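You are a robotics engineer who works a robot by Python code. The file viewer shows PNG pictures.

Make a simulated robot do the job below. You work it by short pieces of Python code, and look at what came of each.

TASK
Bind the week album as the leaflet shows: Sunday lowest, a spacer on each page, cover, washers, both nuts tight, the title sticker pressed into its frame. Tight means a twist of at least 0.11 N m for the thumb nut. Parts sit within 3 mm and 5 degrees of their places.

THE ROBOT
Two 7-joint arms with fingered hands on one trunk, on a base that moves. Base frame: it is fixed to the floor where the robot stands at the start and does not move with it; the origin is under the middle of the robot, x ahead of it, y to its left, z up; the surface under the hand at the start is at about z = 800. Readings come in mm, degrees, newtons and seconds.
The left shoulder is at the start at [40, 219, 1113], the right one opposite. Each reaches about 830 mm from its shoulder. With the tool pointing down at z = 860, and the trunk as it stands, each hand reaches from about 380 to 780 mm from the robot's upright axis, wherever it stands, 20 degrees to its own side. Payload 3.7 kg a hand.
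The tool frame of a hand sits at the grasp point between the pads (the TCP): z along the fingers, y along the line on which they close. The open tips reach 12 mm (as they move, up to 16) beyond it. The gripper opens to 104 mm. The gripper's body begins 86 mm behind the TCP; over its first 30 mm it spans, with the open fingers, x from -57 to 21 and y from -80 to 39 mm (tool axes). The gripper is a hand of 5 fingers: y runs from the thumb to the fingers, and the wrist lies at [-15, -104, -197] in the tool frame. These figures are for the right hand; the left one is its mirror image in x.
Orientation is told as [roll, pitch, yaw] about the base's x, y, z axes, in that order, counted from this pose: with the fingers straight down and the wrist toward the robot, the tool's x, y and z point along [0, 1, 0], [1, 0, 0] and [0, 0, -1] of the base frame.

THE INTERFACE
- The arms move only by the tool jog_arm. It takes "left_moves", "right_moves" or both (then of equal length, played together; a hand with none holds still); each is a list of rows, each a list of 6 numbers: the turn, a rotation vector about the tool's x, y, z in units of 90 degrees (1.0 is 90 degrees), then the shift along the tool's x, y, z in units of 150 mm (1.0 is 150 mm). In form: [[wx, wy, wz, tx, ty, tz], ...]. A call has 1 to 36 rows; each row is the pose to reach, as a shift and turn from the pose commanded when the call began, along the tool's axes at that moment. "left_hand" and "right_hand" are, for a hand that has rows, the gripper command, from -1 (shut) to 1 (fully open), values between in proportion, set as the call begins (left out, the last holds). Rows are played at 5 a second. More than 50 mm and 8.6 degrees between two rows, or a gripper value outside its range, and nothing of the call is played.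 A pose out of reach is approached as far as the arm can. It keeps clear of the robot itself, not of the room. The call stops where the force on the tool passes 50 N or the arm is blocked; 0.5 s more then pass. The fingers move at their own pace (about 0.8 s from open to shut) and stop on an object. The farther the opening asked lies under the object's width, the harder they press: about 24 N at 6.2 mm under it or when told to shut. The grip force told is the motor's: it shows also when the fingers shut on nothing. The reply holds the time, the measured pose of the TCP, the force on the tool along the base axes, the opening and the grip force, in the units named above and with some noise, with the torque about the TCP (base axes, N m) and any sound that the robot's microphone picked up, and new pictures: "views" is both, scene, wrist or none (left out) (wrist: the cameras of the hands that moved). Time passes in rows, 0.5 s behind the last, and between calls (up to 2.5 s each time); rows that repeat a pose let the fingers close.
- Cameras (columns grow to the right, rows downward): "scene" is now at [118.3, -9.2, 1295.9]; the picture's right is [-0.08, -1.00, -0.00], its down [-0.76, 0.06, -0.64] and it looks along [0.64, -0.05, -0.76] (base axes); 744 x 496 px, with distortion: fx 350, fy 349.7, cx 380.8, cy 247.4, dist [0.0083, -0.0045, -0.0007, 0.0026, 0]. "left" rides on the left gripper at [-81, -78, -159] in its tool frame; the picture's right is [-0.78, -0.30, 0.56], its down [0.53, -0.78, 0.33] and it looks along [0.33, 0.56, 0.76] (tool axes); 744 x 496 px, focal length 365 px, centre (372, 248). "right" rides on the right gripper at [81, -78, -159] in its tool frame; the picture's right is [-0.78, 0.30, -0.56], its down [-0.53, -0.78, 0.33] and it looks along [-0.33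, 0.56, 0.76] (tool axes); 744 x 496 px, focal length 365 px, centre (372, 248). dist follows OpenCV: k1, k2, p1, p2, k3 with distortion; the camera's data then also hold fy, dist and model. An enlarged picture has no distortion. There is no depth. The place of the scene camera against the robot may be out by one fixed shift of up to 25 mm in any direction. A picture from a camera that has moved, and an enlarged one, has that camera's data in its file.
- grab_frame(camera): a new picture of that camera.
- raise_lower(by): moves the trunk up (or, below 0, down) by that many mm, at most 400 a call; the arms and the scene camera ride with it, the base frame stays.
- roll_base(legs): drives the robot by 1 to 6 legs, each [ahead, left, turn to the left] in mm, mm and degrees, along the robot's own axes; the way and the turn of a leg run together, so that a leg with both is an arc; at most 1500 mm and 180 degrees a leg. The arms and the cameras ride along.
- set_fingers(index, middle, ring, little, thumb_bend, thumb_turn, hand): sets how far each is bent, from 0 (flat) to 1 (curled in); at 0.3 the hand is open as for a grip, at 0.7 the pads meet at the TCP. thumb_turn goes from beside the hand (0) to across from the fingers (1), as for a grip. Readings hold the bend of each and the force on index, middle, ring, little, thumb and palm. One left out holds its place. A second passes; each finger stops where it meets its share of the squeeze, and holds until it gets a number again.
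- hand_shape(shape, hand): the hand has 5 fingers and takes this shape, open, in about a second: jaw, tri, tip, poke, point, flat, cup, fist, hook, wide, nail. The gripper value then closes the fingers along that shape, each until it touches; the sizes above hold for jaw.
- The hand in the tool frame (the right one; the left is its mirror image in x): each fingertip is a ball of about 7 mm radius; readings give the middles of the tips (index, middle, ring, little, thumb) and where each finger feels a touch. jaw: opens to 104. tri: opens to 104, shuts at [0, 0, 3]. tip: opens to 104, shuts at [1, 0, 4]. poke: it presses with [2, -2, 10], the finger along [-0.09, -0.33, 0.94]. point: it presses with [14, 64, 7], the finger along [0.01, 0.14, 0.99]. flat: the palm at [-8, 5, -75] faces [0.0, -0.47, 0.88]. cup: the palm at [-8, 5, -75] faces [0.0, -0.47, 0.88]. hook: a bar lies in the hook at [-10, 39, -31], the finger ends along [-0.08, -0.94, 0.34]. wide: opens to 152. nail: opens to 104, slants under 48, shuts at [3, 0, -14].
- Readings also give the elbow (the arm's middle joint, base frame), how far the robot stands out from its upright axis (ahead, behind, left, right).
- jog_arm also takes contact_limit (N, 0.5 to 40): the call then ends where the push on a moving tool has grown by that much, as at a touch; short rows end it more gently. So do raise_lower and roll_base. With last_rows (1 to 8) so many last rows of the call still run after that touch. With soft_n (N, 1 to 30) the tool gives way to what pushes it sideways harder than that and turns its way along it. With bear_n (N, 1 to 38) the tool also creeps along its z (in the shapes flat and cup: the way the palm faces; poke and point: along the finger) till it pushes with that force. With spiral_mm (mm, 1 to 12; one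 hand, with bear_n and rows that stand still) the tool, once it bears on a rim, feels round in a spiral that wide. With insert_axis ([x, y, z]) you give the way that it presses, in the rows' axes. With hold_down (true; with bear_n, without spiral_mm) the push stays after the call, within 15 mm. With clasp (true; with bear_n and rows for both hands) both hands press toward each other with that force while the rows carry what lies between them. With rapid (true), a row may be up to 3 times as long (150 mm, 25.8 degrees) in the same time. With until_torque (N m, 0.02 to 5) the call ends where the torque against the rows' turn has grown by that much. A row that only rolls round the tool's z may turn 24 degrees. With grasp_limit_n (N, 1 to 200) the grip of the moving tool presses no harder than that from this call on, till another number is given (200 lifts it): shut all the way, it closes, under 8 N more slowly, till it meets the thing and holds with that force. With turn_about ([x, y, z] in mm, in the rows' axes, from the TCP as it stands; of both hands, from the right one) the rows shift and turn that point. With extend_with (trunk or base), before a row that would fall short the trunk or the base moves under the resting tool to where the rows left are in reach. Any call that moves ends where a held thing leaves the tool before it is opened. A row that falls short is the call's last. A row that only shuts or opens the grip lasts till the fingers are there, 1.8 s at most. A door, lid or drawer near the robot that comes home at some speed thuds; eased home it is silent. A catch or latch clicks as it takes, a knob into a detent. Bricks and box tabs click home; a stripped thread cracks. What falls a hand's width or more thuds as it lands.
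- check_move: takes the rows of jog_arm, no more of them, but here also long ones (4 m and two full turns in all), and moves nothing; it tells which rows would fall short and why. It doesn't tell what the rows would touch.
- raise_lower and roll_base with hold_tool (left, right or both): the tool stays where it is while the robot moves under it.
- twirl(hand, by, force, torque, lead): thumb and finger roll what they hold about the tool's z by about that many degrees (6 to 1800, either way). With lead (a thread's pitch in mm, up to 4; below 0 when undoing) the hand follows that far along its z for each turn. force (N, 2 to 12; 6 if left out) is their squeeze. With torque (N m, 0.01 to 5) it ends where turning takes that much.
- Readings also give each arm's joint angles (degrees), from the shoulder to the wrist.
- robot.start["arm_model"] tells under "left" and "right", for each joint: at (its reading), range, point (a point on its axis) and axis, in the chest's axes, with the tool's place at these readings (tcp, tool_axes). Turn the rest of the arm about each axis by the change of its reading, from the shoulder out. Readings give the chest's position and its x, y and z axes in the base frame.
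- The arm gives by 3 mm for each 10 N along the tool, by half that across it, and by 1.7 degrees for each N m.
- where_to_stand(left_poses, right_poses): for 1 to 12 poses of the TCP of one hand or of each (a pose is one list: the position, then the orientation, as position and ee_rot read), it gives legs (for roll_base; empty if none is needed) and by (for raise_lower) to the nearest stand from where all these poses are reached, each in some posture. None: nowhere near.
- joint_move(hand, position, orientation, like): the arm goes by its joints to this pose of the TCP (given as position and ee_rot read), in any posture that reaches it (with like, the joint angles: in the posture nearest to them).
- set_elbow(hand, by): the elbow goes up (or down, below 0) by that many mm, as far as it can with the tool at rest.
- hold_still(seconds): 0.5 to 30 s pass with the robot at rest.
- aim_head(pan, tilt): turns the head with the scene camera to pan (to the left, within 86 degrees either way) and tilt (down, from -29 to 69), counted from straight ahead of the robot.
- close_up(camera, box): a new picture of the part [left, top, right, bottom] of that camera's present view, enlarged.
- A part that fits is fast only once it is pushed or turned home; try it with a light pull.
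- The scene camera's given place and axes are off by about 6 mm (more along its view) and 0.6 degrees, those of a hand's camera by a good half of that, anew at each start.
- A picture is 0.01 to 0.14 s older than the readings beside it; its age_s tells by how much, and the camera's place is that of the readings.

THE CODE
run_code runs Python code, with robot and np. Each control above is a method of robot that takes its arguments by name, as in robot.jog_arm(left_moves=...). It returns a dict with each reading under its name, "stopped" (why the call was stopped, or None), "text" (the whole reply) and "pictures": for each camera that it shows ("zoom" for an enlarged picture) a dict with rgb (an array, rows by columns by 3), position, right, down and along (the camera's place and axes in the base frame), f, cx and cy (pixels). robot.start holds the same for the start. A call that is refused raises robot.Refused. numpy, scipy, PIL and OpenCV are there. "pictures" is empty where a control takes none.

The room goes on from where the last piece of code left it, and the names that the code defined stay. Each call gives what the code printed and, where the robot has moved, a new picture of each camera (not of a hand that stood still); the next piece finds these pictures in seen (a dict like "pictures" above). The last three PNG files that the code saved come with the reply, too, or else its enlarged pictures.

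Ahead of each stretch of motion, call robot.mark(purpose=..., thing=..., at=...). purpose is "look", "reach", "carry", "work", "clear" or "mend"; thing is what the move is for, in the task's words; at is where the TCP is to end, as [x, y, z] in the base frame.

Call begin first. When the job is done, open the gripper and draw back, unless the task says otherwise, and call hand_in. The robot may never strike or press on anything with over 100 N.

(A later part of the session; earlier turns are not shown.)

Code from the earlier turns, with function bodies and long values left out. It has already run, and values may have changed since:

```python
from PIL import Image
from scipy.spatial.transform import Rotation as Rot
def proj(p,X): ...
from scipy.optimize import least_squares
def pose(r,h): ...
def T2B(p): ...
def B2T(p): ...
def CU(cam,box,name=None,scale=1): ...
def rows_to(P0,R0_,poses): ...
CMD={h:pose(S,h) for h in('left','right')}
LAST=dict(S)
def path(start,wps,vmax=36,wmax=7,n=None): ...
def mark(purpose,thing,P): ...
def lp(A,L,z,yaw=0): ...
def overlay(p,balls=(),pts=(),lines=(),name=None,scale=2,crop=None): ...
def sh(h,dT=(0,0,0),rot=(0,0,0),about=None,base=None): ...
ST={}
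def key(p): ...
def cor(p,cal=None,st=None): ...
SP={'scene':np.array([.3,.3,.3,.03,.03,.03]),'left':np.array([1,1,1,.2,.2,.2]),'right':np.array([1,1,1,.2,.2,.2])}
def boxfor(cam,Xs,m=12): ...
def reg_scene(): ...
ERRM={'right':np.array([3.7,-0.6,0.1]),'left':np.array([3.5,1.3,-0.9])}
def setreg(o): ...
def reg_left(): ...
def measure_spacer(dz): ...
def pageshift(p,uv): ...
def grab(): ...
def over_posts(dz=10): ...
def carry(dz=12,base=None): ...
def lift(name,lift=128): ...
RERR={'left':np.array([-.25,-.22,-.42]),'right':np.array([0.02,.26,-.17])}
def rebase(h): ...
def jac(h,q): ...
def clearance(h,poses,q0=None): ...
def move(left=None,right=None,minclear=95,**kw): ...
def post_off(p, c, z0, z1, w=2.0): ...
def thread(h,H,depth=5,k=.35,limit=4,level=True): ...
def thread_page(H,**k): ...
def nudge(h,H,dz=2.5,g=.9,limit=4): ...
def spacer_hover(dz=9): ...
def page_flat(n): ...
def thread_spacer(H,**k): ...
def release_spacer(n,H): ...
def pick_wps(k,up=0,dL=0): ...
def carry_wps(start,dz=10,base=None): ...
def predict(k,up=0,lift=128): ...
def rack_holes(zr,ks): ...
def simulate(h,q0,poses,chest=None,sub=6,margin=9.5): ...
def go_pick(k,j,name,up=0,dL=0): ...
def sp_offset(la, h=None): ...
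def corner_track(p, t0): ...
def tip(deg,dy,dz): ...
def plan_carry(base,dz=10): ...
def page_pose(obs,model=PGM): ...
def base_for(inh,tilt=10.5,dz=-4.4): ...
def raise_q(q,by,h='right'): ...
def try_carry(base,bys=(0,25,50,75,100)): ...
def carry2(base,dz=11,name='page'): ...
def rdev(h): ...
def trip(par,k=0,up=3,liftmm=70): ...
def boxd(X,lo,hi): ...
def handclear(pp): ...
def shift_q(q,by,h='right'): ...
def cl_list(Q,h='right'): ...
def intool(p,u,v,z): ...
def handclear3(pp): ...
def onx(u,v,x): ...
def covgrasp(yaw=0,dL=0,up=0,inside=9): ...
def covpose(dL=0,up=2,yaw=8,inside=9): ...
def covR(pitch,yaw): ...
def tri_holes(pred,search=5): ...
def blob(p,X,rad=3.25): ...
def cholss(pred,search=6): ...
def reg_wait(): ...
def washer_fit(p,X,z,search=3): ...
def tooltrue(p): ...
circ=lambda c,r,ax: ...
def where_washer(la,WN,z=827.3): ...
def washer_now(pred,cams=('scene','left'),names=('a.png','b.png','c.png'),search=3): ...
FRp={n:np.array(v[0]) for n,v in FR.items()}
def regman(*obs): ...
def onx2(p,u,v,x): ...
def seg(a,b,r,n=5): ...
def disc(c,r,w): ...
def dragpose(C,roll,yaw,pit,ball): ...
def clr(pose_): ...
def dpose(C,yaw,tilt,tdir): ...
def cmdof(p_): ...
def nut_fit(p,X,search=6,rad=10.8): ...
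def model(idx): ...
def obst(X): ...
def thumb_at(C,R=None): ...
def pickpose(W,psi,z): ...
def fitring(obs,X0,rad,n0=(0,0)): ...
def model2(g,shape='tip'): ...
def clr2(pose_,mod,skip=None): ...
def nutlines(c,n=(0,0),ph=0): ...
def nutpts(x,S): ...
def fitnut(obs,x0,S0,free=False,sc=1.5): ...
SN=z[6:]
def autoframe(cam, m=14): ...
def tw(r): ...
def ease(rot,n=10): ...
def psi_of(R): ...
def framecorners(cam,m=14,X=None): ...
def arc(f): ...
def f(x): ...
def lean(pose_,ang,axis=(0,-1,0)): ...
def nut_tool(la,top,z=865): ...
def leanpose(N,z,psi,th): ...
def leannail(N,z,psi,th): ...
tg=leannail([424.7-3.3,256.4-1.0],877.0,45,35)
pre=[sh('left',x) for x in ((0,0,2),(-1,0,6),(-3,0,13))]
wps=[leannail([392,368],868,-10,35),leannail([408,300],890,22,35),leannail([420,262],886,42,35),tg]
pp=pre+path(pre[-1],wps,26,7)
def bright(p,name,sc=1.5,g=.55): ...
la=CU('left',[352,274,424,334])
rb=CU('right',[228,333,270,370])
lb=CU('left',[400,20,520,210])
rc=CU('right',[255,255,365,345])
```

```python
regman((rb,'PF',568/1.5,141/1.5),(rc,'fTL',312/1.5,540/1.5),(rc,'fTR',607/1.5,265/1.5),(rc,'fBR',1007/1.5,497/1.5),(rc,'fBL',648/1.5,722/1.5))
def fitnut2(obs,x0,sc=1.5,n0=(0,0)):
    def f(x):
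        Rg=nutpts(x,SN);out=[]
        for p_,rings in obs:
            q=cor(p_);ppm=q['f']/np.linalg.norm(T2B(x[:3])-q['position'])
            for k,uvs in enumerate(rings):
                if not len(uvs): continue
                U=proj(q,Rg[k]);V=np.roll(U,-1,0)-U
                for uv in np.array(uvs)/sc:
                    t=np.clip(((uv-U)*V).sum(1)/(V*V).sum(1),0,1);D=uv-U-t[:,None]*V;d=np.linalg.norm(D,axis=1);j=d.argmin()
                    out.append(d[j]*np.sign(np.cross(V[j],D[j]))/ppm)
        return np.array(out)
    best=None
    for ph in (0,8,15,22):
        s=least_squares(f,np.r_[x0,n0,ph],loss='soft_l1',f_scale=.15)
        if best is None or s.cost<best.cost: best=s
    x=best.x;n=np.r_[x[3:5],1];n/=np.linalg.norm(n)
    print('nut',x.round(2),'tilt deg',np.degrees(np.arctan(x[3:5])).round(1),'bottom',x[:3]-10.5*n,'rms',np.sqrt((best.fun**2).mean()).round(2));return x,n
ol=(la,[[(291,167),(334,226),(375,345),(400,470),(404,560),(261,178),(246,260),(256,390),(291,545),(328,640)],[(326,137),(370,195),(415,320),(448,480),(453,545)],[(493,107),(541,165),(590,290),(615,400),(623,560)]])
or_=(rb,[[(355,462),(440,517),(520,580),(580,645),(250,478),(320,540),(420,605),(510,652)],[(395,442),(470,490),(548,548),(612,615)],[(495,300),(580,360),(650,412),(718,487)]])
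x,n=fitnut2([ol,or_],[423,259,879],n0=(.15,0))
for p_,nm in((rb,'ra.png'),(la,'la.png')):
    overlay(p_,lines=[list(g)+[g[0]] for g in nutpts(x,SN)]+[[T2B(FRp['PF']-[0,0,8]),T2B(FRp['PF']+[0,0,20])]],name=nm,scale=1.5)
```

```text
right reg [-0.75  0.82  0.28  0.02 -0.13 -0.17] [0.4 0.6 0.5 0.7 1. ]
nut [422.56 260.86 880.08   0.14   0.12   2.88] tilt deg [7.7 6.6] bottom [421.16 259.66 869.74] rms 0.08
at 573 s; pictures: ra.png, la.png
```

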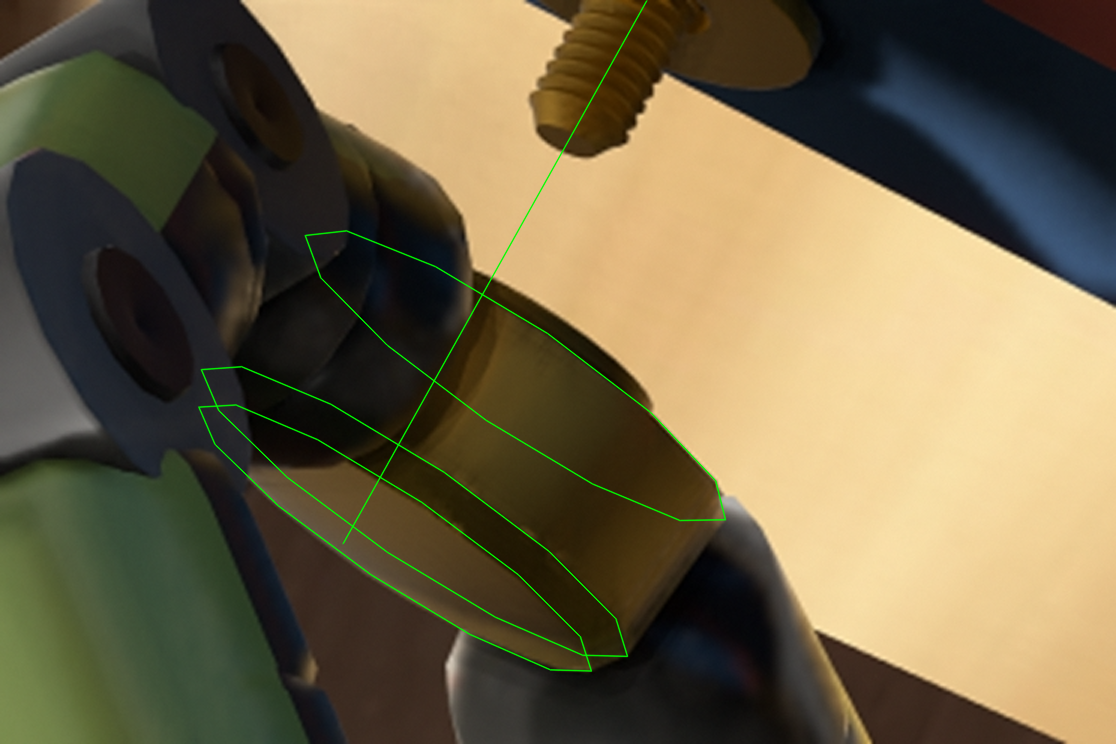

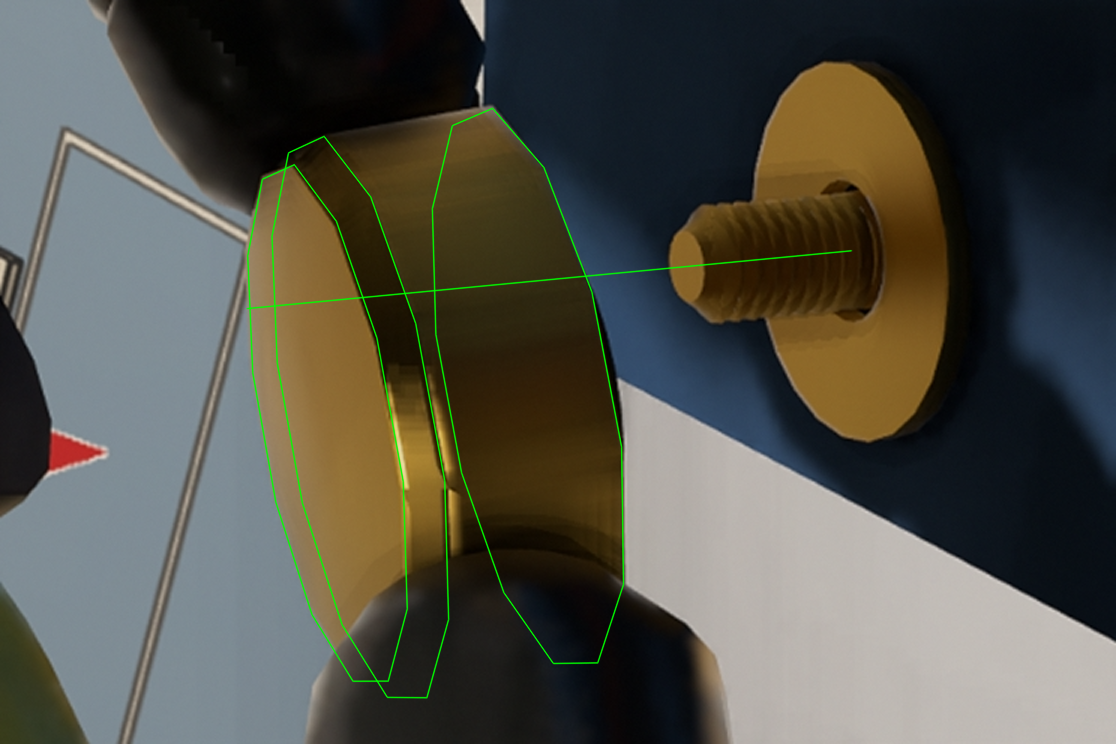

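```python
print(x,n)
print(FRp)
print(CMD['left'], pose(LAST,'left'))
```

```text
[422.56 260.86 880.08   0.14   0.12   2.88] [0.13 0.11 0.98]
{'fTL': array([414.68, 205.42, 853.73]), 'fTR': array([413.38, 129.13, 853.87]), 'fBR': array([373.46, 129.89, 853.54]), 'fBL': array([374.63, 206.2 , 853.53]), 'BL': array([330.67, 268.51, 852.51]), 'BR': array([329.54,  98.58, 853.44]), 'TR': array([462.27,  98.08, 853.07]), 'PN': array([355.68, 257.15, 862.47]), 'PF': array([424.85, 256.49, 862.47])}
(array([478.5 , 153.56, 866.47]), array([[ 0.7 ,  0.52,  0.49],
       [ 0.43, -0.85,  0.3 ],
       [ 0.57,  0.  , -0.82]])) (array([480.6, 155.8, 867. ]), array([[ 0.7 ,  0.51,  0.5 ],
       [ 0.42, -0.86,  0.29],
       [ 0.58,  0.01, -0.82]]))
at 573 s; pictures: none, as the robot has not moved
```

```python
bot=x[:3]-10.5*n
P0,R0=pose(LAST,'left')
about=T2B(bot)+CMD['left'][0]-P0
tgt=sh('left',dT=(FRp['PF'][0]-bot[0],FRp['PF'][1]-bot[1],866.0-bot[2]),rot=(6.5,-7.7,0),about=about)
print(B2T(tgt[0]),B2T(CMD['left'][0]),B2T(P0))
m=model2(10,'nail');print(clr2(tgt,m), clr2(CMD['left'],m))
mark('carry','thumb nut',tgt[0])
r=move(left=[tgt],vmax=4,wmax=2.5,contact_limit=2)
pl=CU('left',[352,274,424,334],'l.png',1.5);pr=CU('right',[228,333,270,370],'r.png',1.5)
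```

```text
[432.45 259.54 864.57] [428.51 262.51 866.47] [430.03 265.19 867.  ]
{'block': 82.8, 'sticker': 80.6, 'peg': 90.2, 'top': 36.6, 'NN': 403.4, 'NF': 99.2} {'block': 80.8, 'sticker': 77.9, 'peg': 90.6, 'top': 38.5, 'NN': 416.6, 'NF': 96.6}
t 574.6 stopped None chest [0.9, 1.2, 1111.7]
left T [432.95 262.92 864.7 ] err [0.49 3.38 0.13] [ 42.22  -3.95 -53.4 ] F [ 1.16 -0.13 -0.1 ] M [-0.02 -0.01  0.02] gap 16.3 gf 4.1 [4.7, 0.0, 0.1, 0.0, 4.6, 0.0]
   q [83.2, 51.5, -104.7, 129.6, 15.4, -61.6, 27.9] elb [ 135.  502. 1082.] tips [[-3.1, 14.6, -13.2], [8.1, -3.3, -55.7], [25.1, -5.8, -62.9], [37.4, -6.3, -69.4], [-3.6, -17.1, -14.6]]
  >> left_touch: [[-2.0, 10.1, -13.3], -, -, -, [-1.8, -11.8, -14.7]]
at 575 s; pictures: scene, left, l.png, r.png
```

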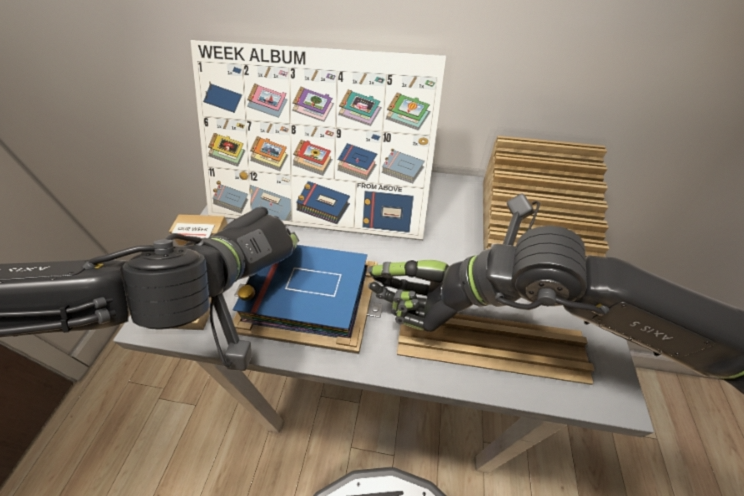

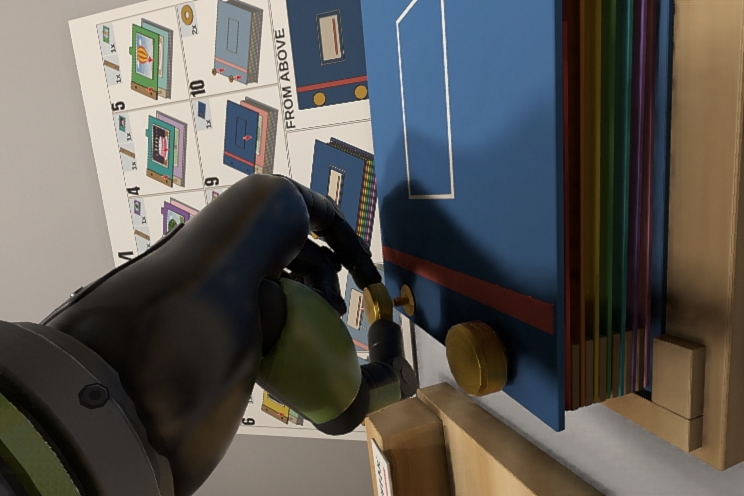

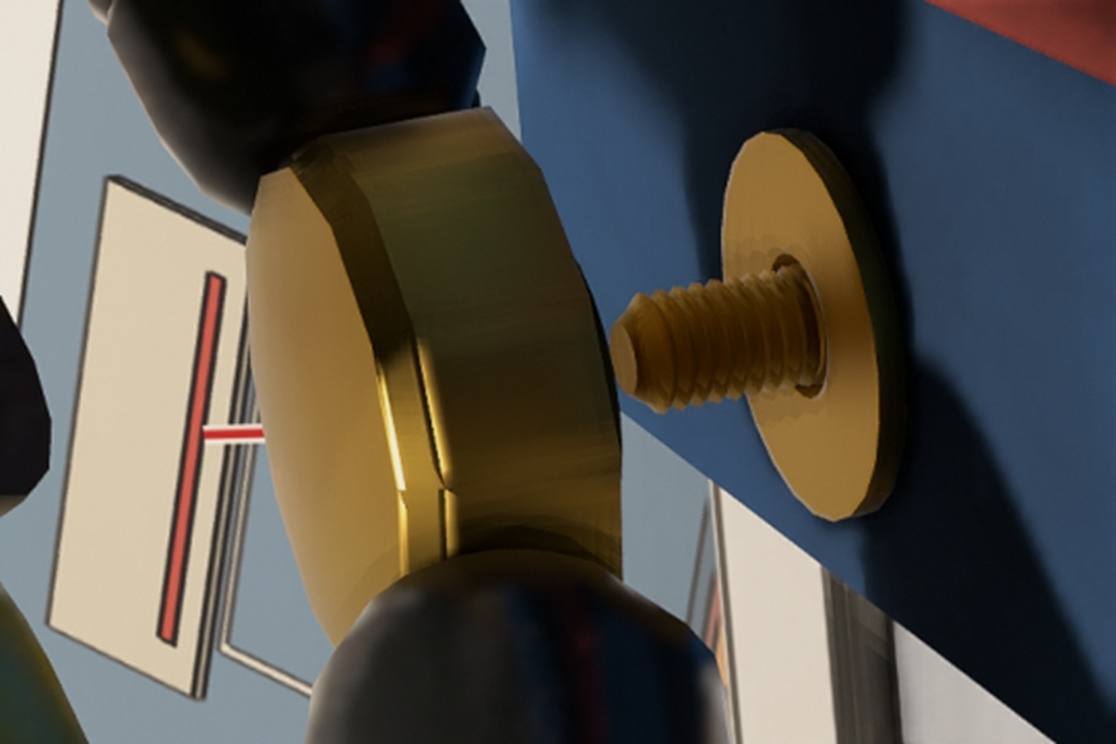

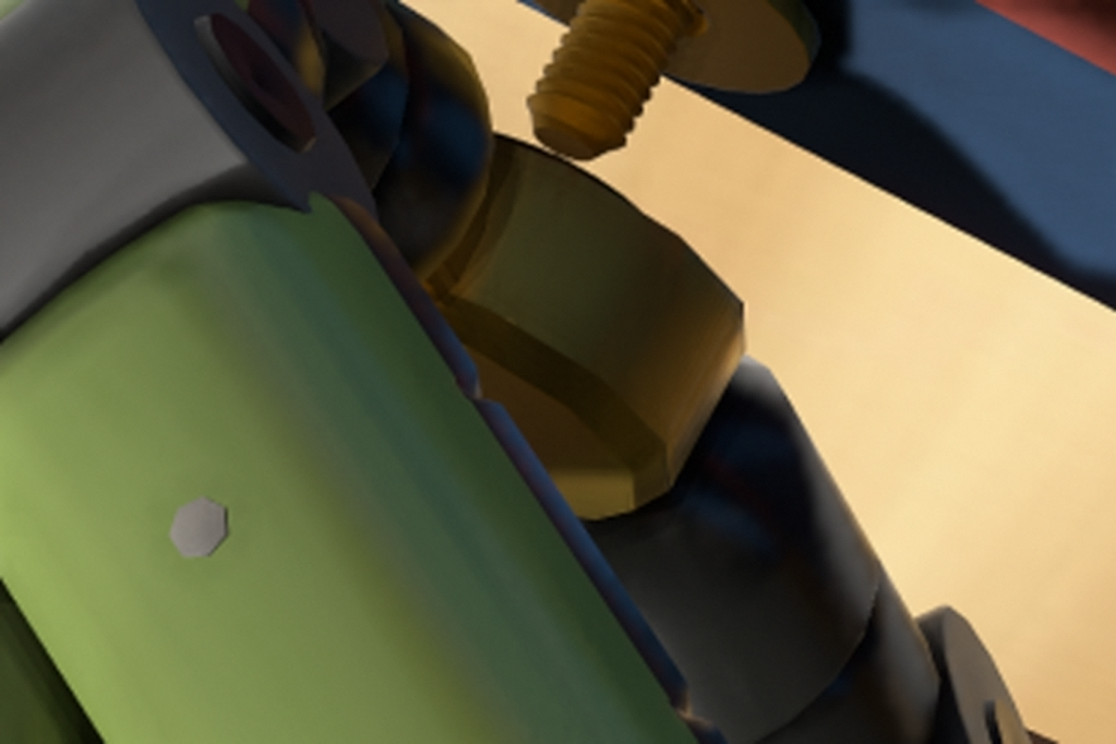

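```python
print(SN,ST.keys() if len(ST)<10 else list(ST.keys())[-6:],SP)
print(proj(cor(pl),T2B(FRp['PF']))*1.5,proj(cor(pr),T2B(FRp['PF']))*1.5)
```

```text
[10.49 11.42  1.34  8.42] [('right', np.float64(421.5), np.float64(-193.7), np.float64(981.6), np.float64(-0.041), np.float64(0.7712), np.float64(-0.6353)), ('scene', np.float64(119.2), np.float64(-6.2), np.float64(1295.9), np.float64(0.6421), np.float64(-0.0503), np.float64(-0.765)), ('right', np.float64(420.6), np.float64(-195.5), np.float64(980.9), np.float64(-0.041), np.float64(0.771), np.float64(-0.6356)), ('scene', np.float64(118.5), np.float64(-7.4), np.float64(1295.2), np.float64(0.6424), np.float64(-0.0496), np.float64(-0.7647)), ('right', np.float64(420.4), np.float64(-194.4), np.float64(980.2), np.float64(-0.0417), np.float64(0.772), np.float64(-0.6342)), ('left', np.float64(303.9), np.float64(145.1), np.float64(949.1), np.float64(0.8978), np.float64(-0.1168), np.float64(-0.4246))] {'scene': array([0.3 , 0.3 , 0.3 , 0.03, 0.03, 0.03]), 'left': array([1. , 1. , 1. , 0.2, 0.2, 0.2]), 'right': array([1. , 1. , 1. , 0.2, 0.2, 0.2])}
[607.63 364.15] [538.88 165.96]
at 575 s; pictures: none, as the robot has not moved
```

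```python
p2,C2=framecorners('left');p3=CU('right',[255,255,365,345],'r2.png',1.5)
print(np.array(C2),proj(cor(p2),T2B(np.array([FRp[k] for k in ['fTL','fTR','fBR','fBL']]))))
overlay(p2,pts=[T2B(FRp[k]) for k in ['fTL','fTR','fBR','fBL']],name='l2.png',scale=1.5)
print(proj(cor(p3),T2B(np.array([FRp[k] for k in ['fTL','fTR','fBR','fBL']])))*1.5)
print(key(pl),key(p2),key(pr),key(p3))
```

```text
[[338.15 465.82]
 [307.16  38.11]
 [416.42 -45.17]
 [444.16 464.75]] [[335.39 465.47]
 [303.66  46.78]
 [410.48 -85.99]
 [441.03 465.41]]
[[299.83 549.29]
 [591.85 276.8 ]
 [991.69 505.85]
 [637.57 730.35]]
('left', np.float64(297.9), np.float64(135.4), np.float64(916.5), np.float64(0.9522), np.float64(-0.0857), np.float64(-0.2933)) ('left', np.float64(297.9), np.float64(135.4), np.float64(916.5), np.float64(0.9522), np.float64(-0.0857), np.float64(-0.2933)) ('right', np.float64(420.4), np.float64(-194.4), np.float64(980.1), np.float64(-0.0418), np.float64(0.772), np.float64(-0.6343)) ('right', np.float64(420.4), np.float64(-194.4), np.float64(980.1), np.float64(-0.0418), np.float64(0.772), np.float64(-0.6343))
at 575 s; pictures: r2.png, l2.png
```

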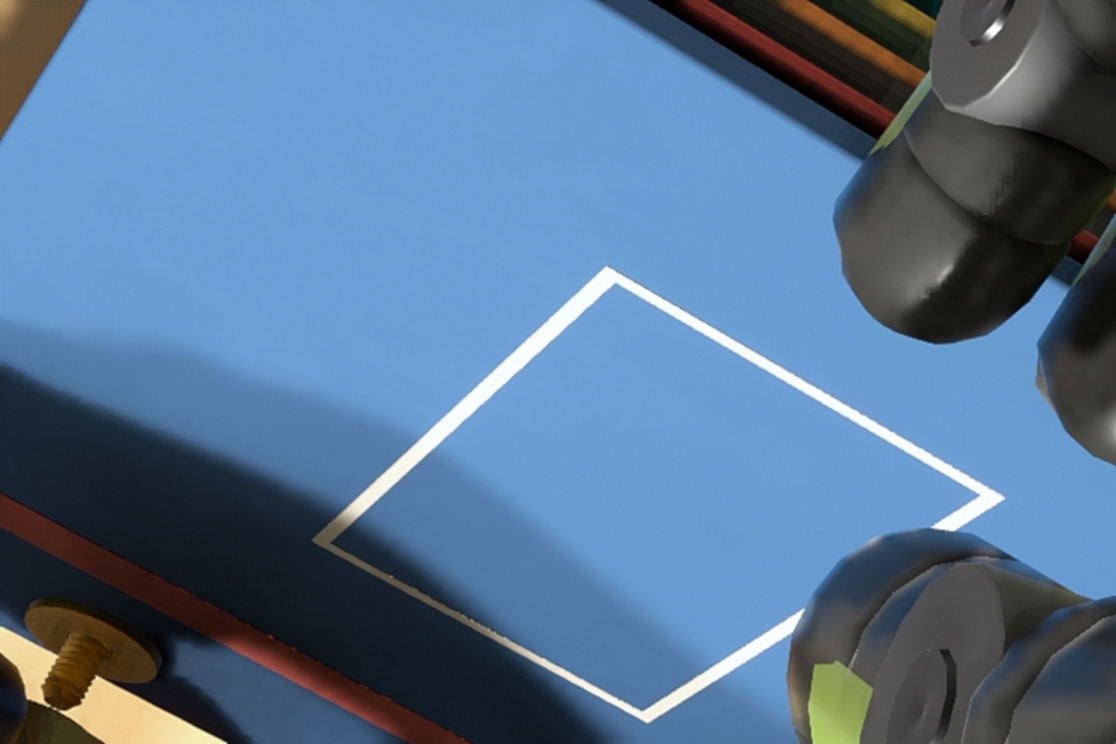

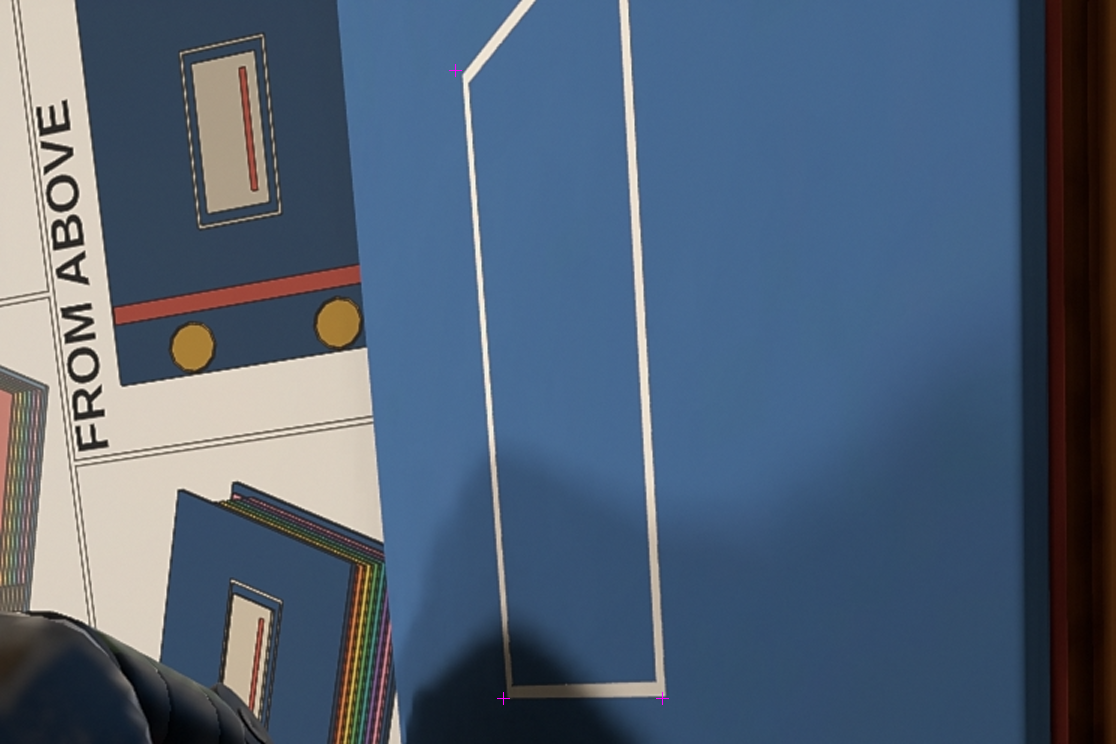

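```python
s=1.5
regman((pl,'PF',624/s,357/s),(p2,'fTL',507/s,698/s),(p2,'fBL',665/s,697/s),(p2,'fTR',462/s,77/s))
regman((pr,'PF',569/s,141/s),(p3,'fTL',312/s,541/s),(p3,'fTR',607/s,265/s),(p3,'fBR',1005/s,497/s),(p3,'fBL',648/s,722/s))
obs=[(pl,[[(261,176),(247,240),(257,397),(273,510),(288,168),(331,226),(373,340),(401,490),(401,570)],[(331,140),(376,207),(420,340),(445,490),(445,545)],[(489,107),(537,166),(582,285),(618,440),(621,560)]]),
(pr,[[(435,300),(567,393),(628,470),(636,508),(595,520)],[(455,295),(590,378),(661,452),(669,490)],[(555,160),(680,235),(742,305),(745,350)]])]
x,n=fitnut2(obs,[425,258,876.5])
for p_,nm in((pl,'l.png'),(pr,'r.png')):
    overlay(p_,lines=[np.r_[g,g[:1]] for g in nutpts(x,SN)],pts=[T2B(FRp['PF']),T2B(x[:3]-10.5*n)],name=nm,scale=1.5)
```

```text
left reg [-0.37  0.7  -1.31  0.18 -0.12 -0.07] [0.1 0.6 0.3 0.5]
right reg [-0.63  0.98 -0.34  0.06 -0.14 -0.19] [0.4 1.2 0.7 0.2 0.7]
nut [424.81 256.88 875.49   0.01   0.     1.99] tilt deg [0.3 0. ] bottom [424.75 256.88 864.99] rms 0.26
at 575 s; pictures: l.png, r.png
```

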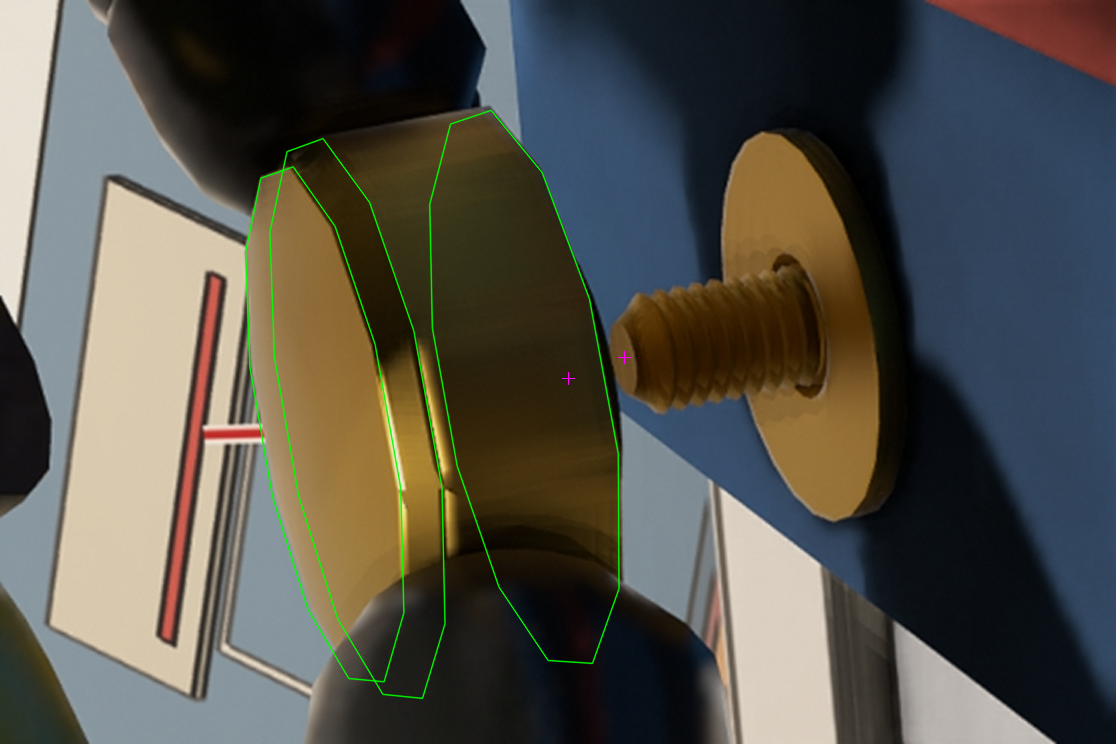

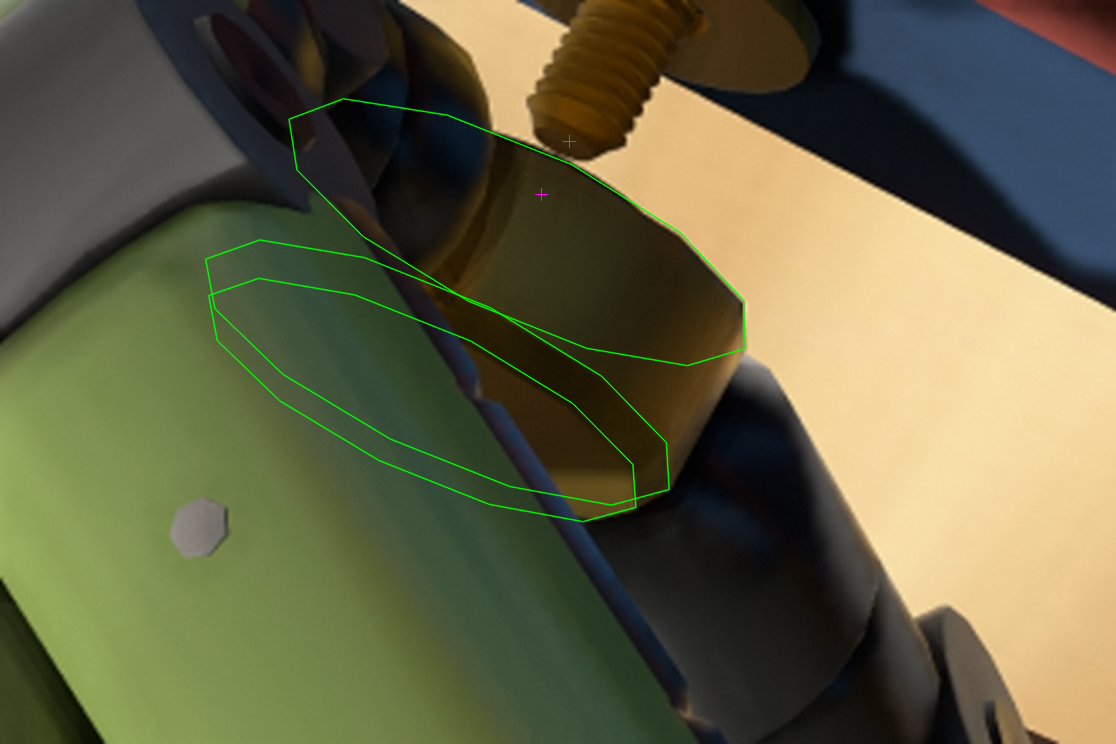

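```python
ws=[sh('left',dT=(0.05,-0.35,-d)) for d in (1,2,3,4,5,6,6.8)]
mark('carry','thumb nut',ws[-1][0])
r=move(left=ws,raw=True,contact_limit=1.5)
pl=CU('left',[352,274,424,334],'l.png',1.5);pr=CU('right',[228,333,270,370],'r.png',1.5)
```

```text
t 577.0 stopped stopped in row 7 (left hand): the force on the tool changed by as much as was asked; the commanded pose now lies on the row's line, as far along as the tool got chest [1.0, 1.2, 1111.7]
left T [433.18 261.12 855.1 ] err [0. 0. 0.] [0. 0. 0.] F [ 1.28 -0.61  0.5 ] M [ 0.02  0.   -0.01] gap 16.3 gf 4.7 [4.9, 0.0, 0.0, 0.1, 4.4, 0.1]
   q [82.1, 51.1, -104.8, 129.2, 14.2, -61.6, 28.3] elb [ 136.  501. 1077.] tips [[-3.1, 14.6, -13.2], [8.1, -3.3, -55.7], [25.1, -5.8, -62.9], [37.4, -6.3, -69.4], [-3.6, -17.1, -14.6]]
  >> left_touch: [[-2.4, 10.3, -11.8], -, -, -, [-2.0, -12.0, -15.1]]
STOP: stopped in row 7 (left hand): the force on the tool changed by as much as was asked; the commanded pose now lies on the row's line, as far along as the tool got
at 577 s; pictures: scene, left, l.png, r.png
```

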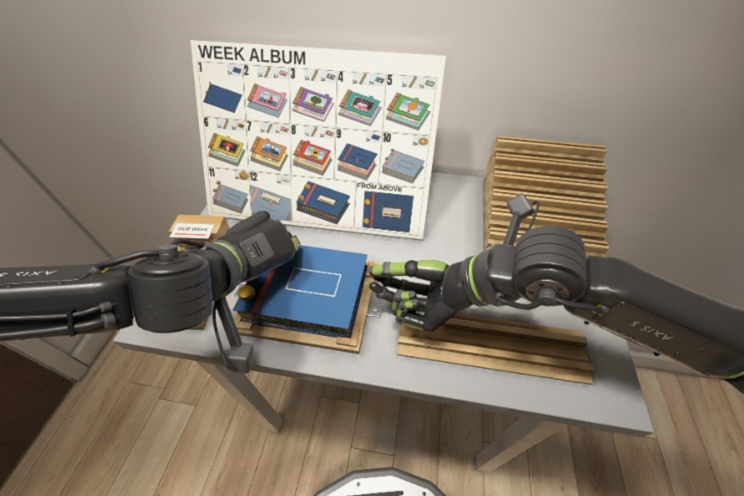

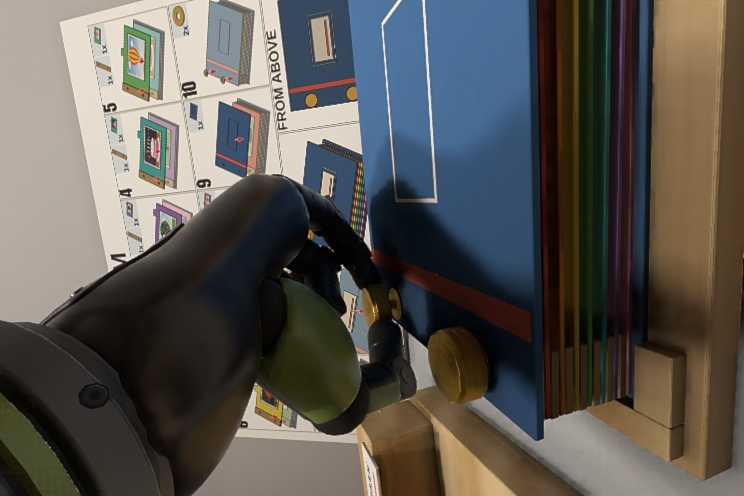

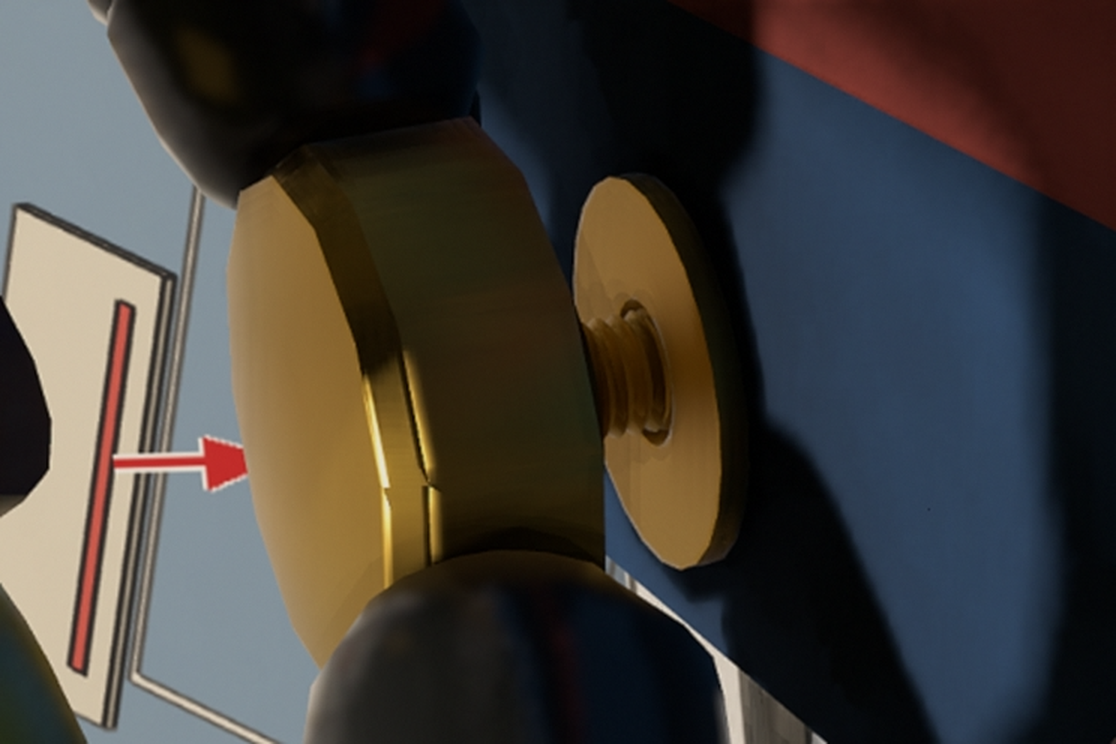

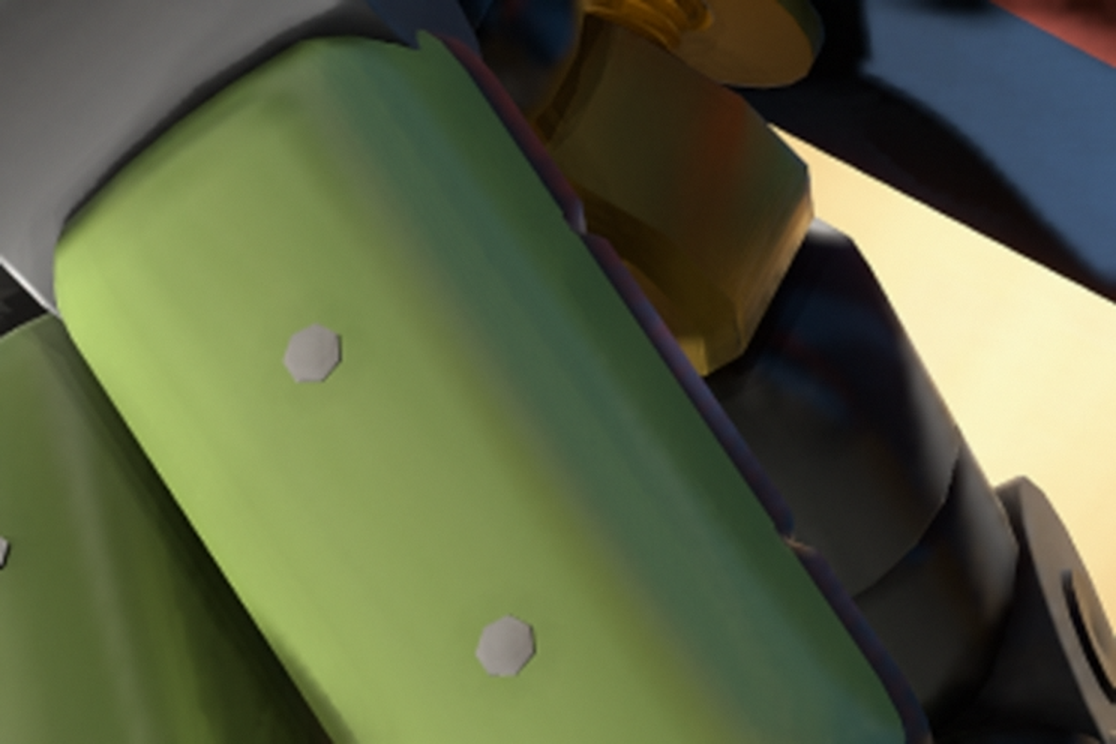

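```python
p2=CU('left',[340,0,500,215],'l2.png',1.5);p3=CU('right',[255,255,365,345],'r2.png',1.5)
print(p2['rgb'].shape)
print(proj(cor(p2),T2B(np.array([FRp[k] for k in ['fTL','fTR','fBR','fBL']])))*1.5)
print(proj(cor(p3),T2B(np.array([FRp[k] for k in ['fTL','fTR','fBR','fBL']])))*1.5)
```

```text
(496, 744, 3)
[[472.83 707.94]
 [422.55  91.97]
 [566.34 -96.28]
 [617.06 713.42]]
[[301.33 546.84]
 [593.4  274.2 ]
 [992.94 503.29]
 [638.84 727.94]]
at 577 s; pictures: l2.png, r2.png
```

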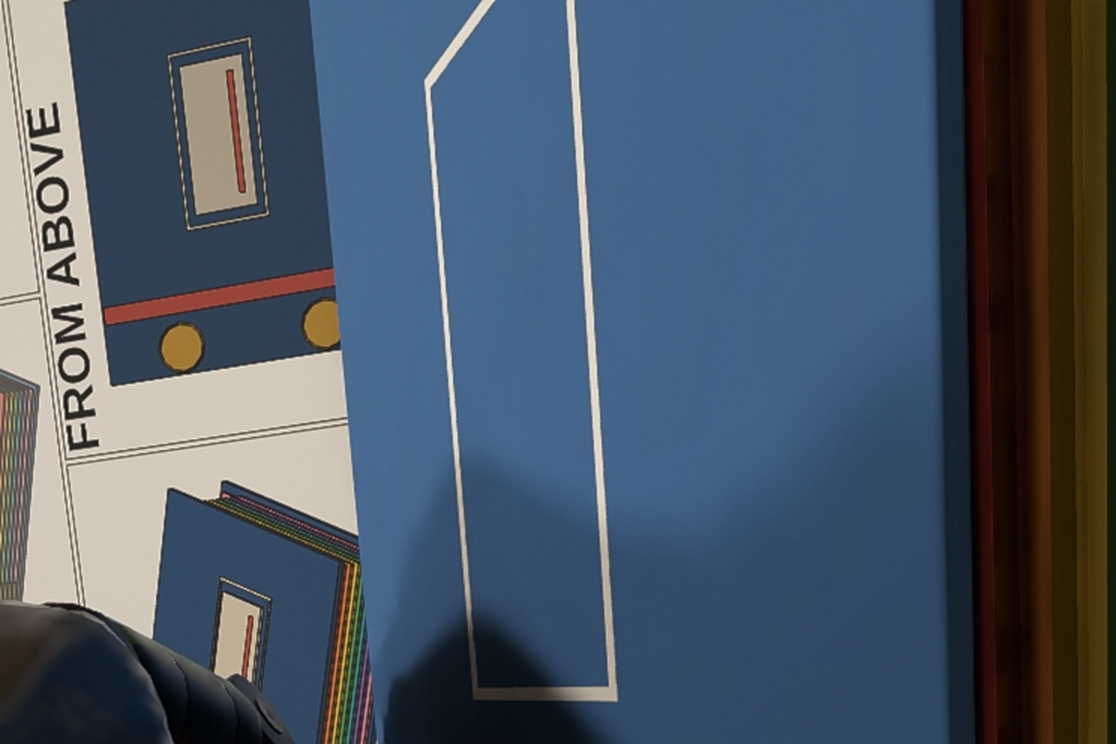

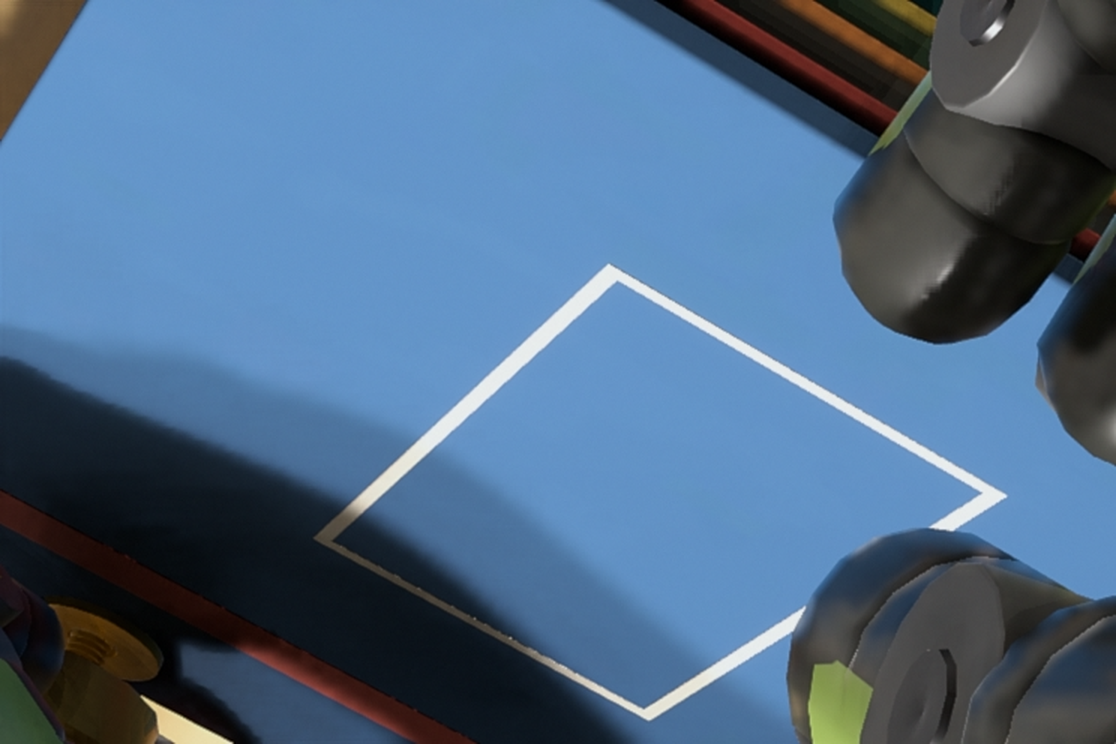

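```python
regman((p2,'fTL',473/s,700/s),(p2,'fBL',618/s,701/s),(p2,'fTR',424/s,82/s))
regman((p3,'fTL',314/s,538/s),(p3,'fTR',609/s,263/s),(p3,'fBR',1007/s,495/s),(p3,'fBL',649/s,720/s))
obs=[(pl,[[(241,190),(228,265),(238,400),(258,540),(272,176),(314,228),(358,355),(386,490),(386,580)],[(313,148),(358,210),(402,355),(428,490),(429,555)],[(472,118),(520,170),(567,290),(602,440),(604,560)]]),
(pr,[[(705,375),(700,335),(640,262)],[(740,355),(733,315),(660,240)],[(745,100),(806,165),(813,210)]])]
x,n=fitnut2(obs,[425,257,869.5])
for p_,nm in((pl,'l.png'),(pr,'r.png')):
    overlay(p_,lines=[np.r_[g,g[:1]] for g in nutpts(x,SN)],pts=[T2B(FRp['PF']),T2B(x[:3]-10.5*n)],name=nm,scale=1.5)
```

```text
left reg [-0.08  1.37  0.21  0.07  0.01 -0.06] [0.6 0.5 0.2]
right reg [-1.1   0.98 -0.12  0.06 -0.06 -0.19] [0.5 0.5 0.3 0.6]
nut [425.06 255.58 869.22   0.    -0.     4.02] tilt deg [ 0.1 -0.2] bottom [425.05 255.61 858.72] rms 0.23
at 577 s; pictures: l.png, r.png
```

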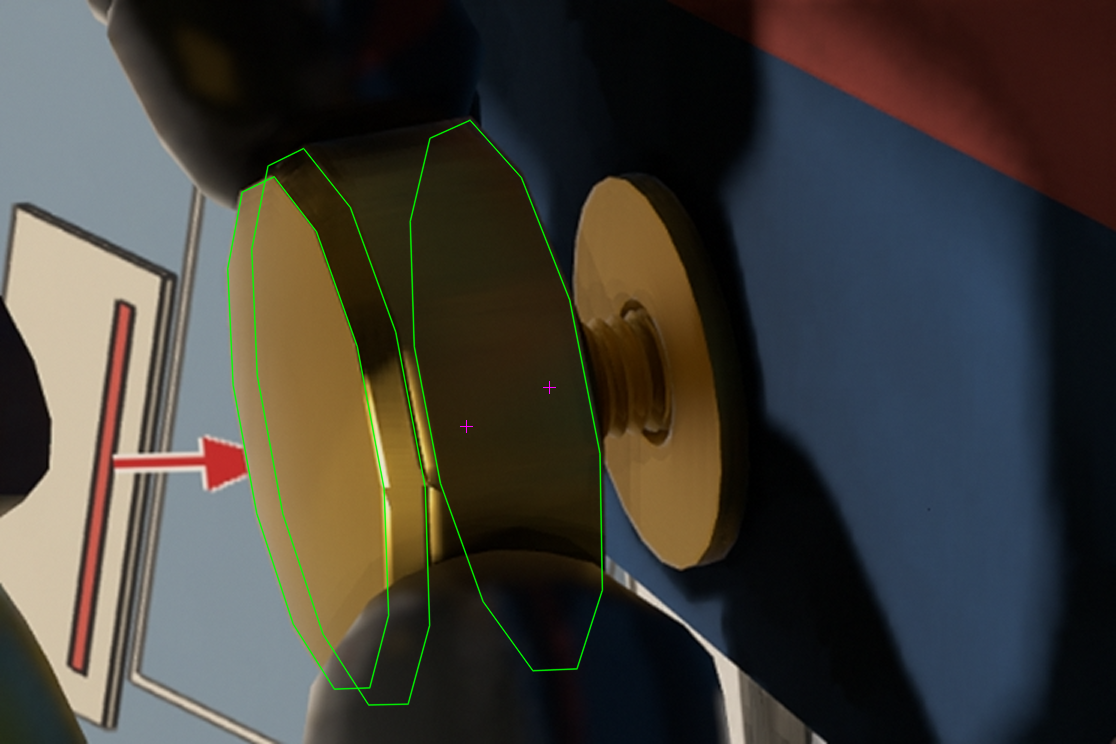

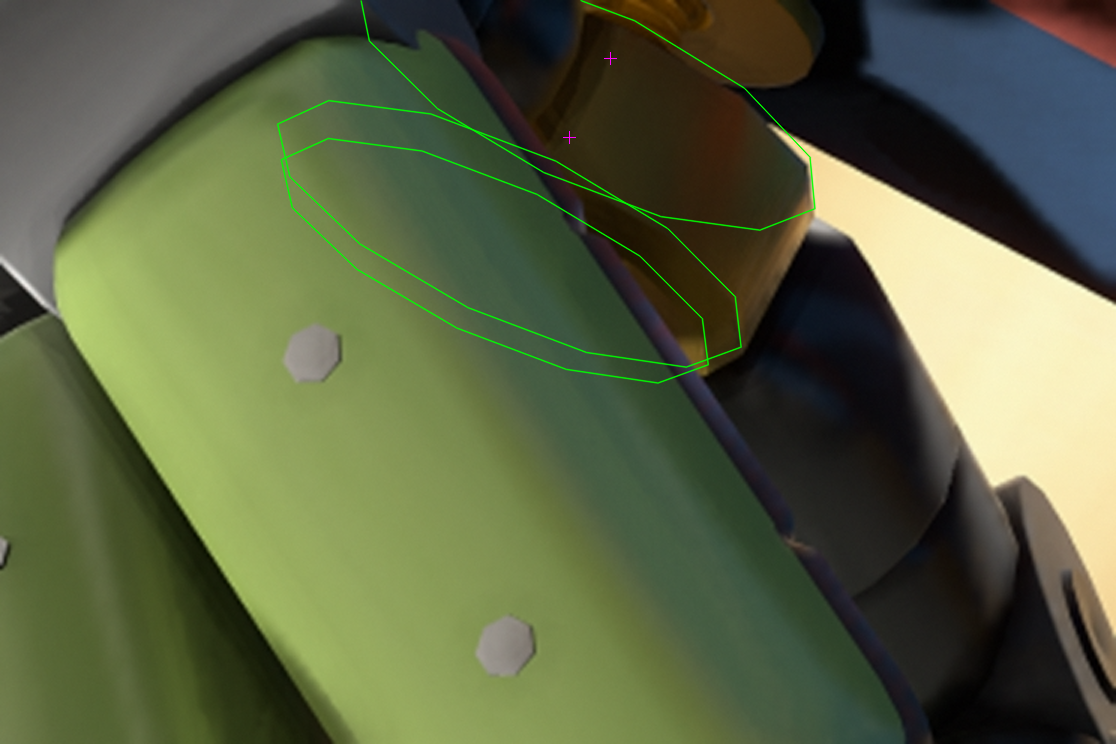

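```python
NFp=np.array([425.0,256.1])
P0,R0=CMD['left']
mid=np.array([-2.9,-0.8,-14.0])
print('tips mid now',B2T(pose(LAST,'left')[0]+pose(LAST,'left')[1]@np.array([-3.35,-1.25,-13.9])), 'cmd',B2T(P0+R0@np.array([-3.35,-1.25,-13.9])),psi_of(R0))
print(ERRM,RERR)
P1,R1=lp(NFp[0],NFp[1],866,50)
c0=P0+R0@mid
ws=[]
Rs=Rot.from_matrix(R0);dR=(Rot.from_matrix(R1)*Rs.inv()).as_rotvec()
for u in (.25,.5,.75,1):
    R=(Rot.from_rotvec(dR*u)*Rs).as_matrix();c=c0+(P1-c0)*u
    ws.append((c-R@mid,R))
print(np.degrees(np.linalg.norm(dR)),[B2T(w[0]) for w in ws])
move(left=ws,check=True)
c,Q,E=clearance('left',path(CMD['left'],ws));print(c,Q[-1],E[-1])
print([clr2(w,model2(28,'nail')) for w in ws])
```

```text
tips mid now [423.7  270.8  859.84] cmd [415.76 260.01 859.49] -5.002645787359606
{'right': array([ 3.7, -0.6,  0.1]), 'left': array([ 3.5,  1.3, -0.9])} {'left': array([-0.25, -0.22, -0.42]), 'right': array([ 0.02,  0.26, -0.17])}
99.76853882721767 [array([430.4 , 261.63, 854.49]), array([429.9 , 261.99, 852.94]), array([428.71, 260.69, 851.95]), array([427.48, 257.81, 852.  ])]
16 every row is in reach
left fingertips at the last pose, as now bent (base frame): [[497.0, 153.0, 869.0], [475.0, 188.0, 893.0], [473.0, 205.0, 887.0], [471.0, 218.0, 883.0], [465.0, 152.0, 868.0]]
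249.49585222155443 [ 104.79   49.76 -121.51  107.75   92.08  -31.16    1.84] [ 138.5   500.07 1157.2 ]
[{'block': 61.5, 'sticker': 59.2, 'peg': 83.6, 'top': 17.6, 'NN': 392.4, 'NF': 79.3}, {'block': 61.2, 'sticker': 58.5, 'peg': 81.6, 'top': 24.6, 'NN': 417.7, 'NF': 79.2}, {'block': 67.5, 'sticker': 63.6, 'peg': 80.0, 'top': 24.1, 'NN': 452.3, 'NF': 79.8}, {'block': 54.1, 'sticker': 58.4, 'peg': 82.4, 'top': 24.2, 'NN': 460.1, 'NF': 85.1}]
at 577 s; pictures: scene
```

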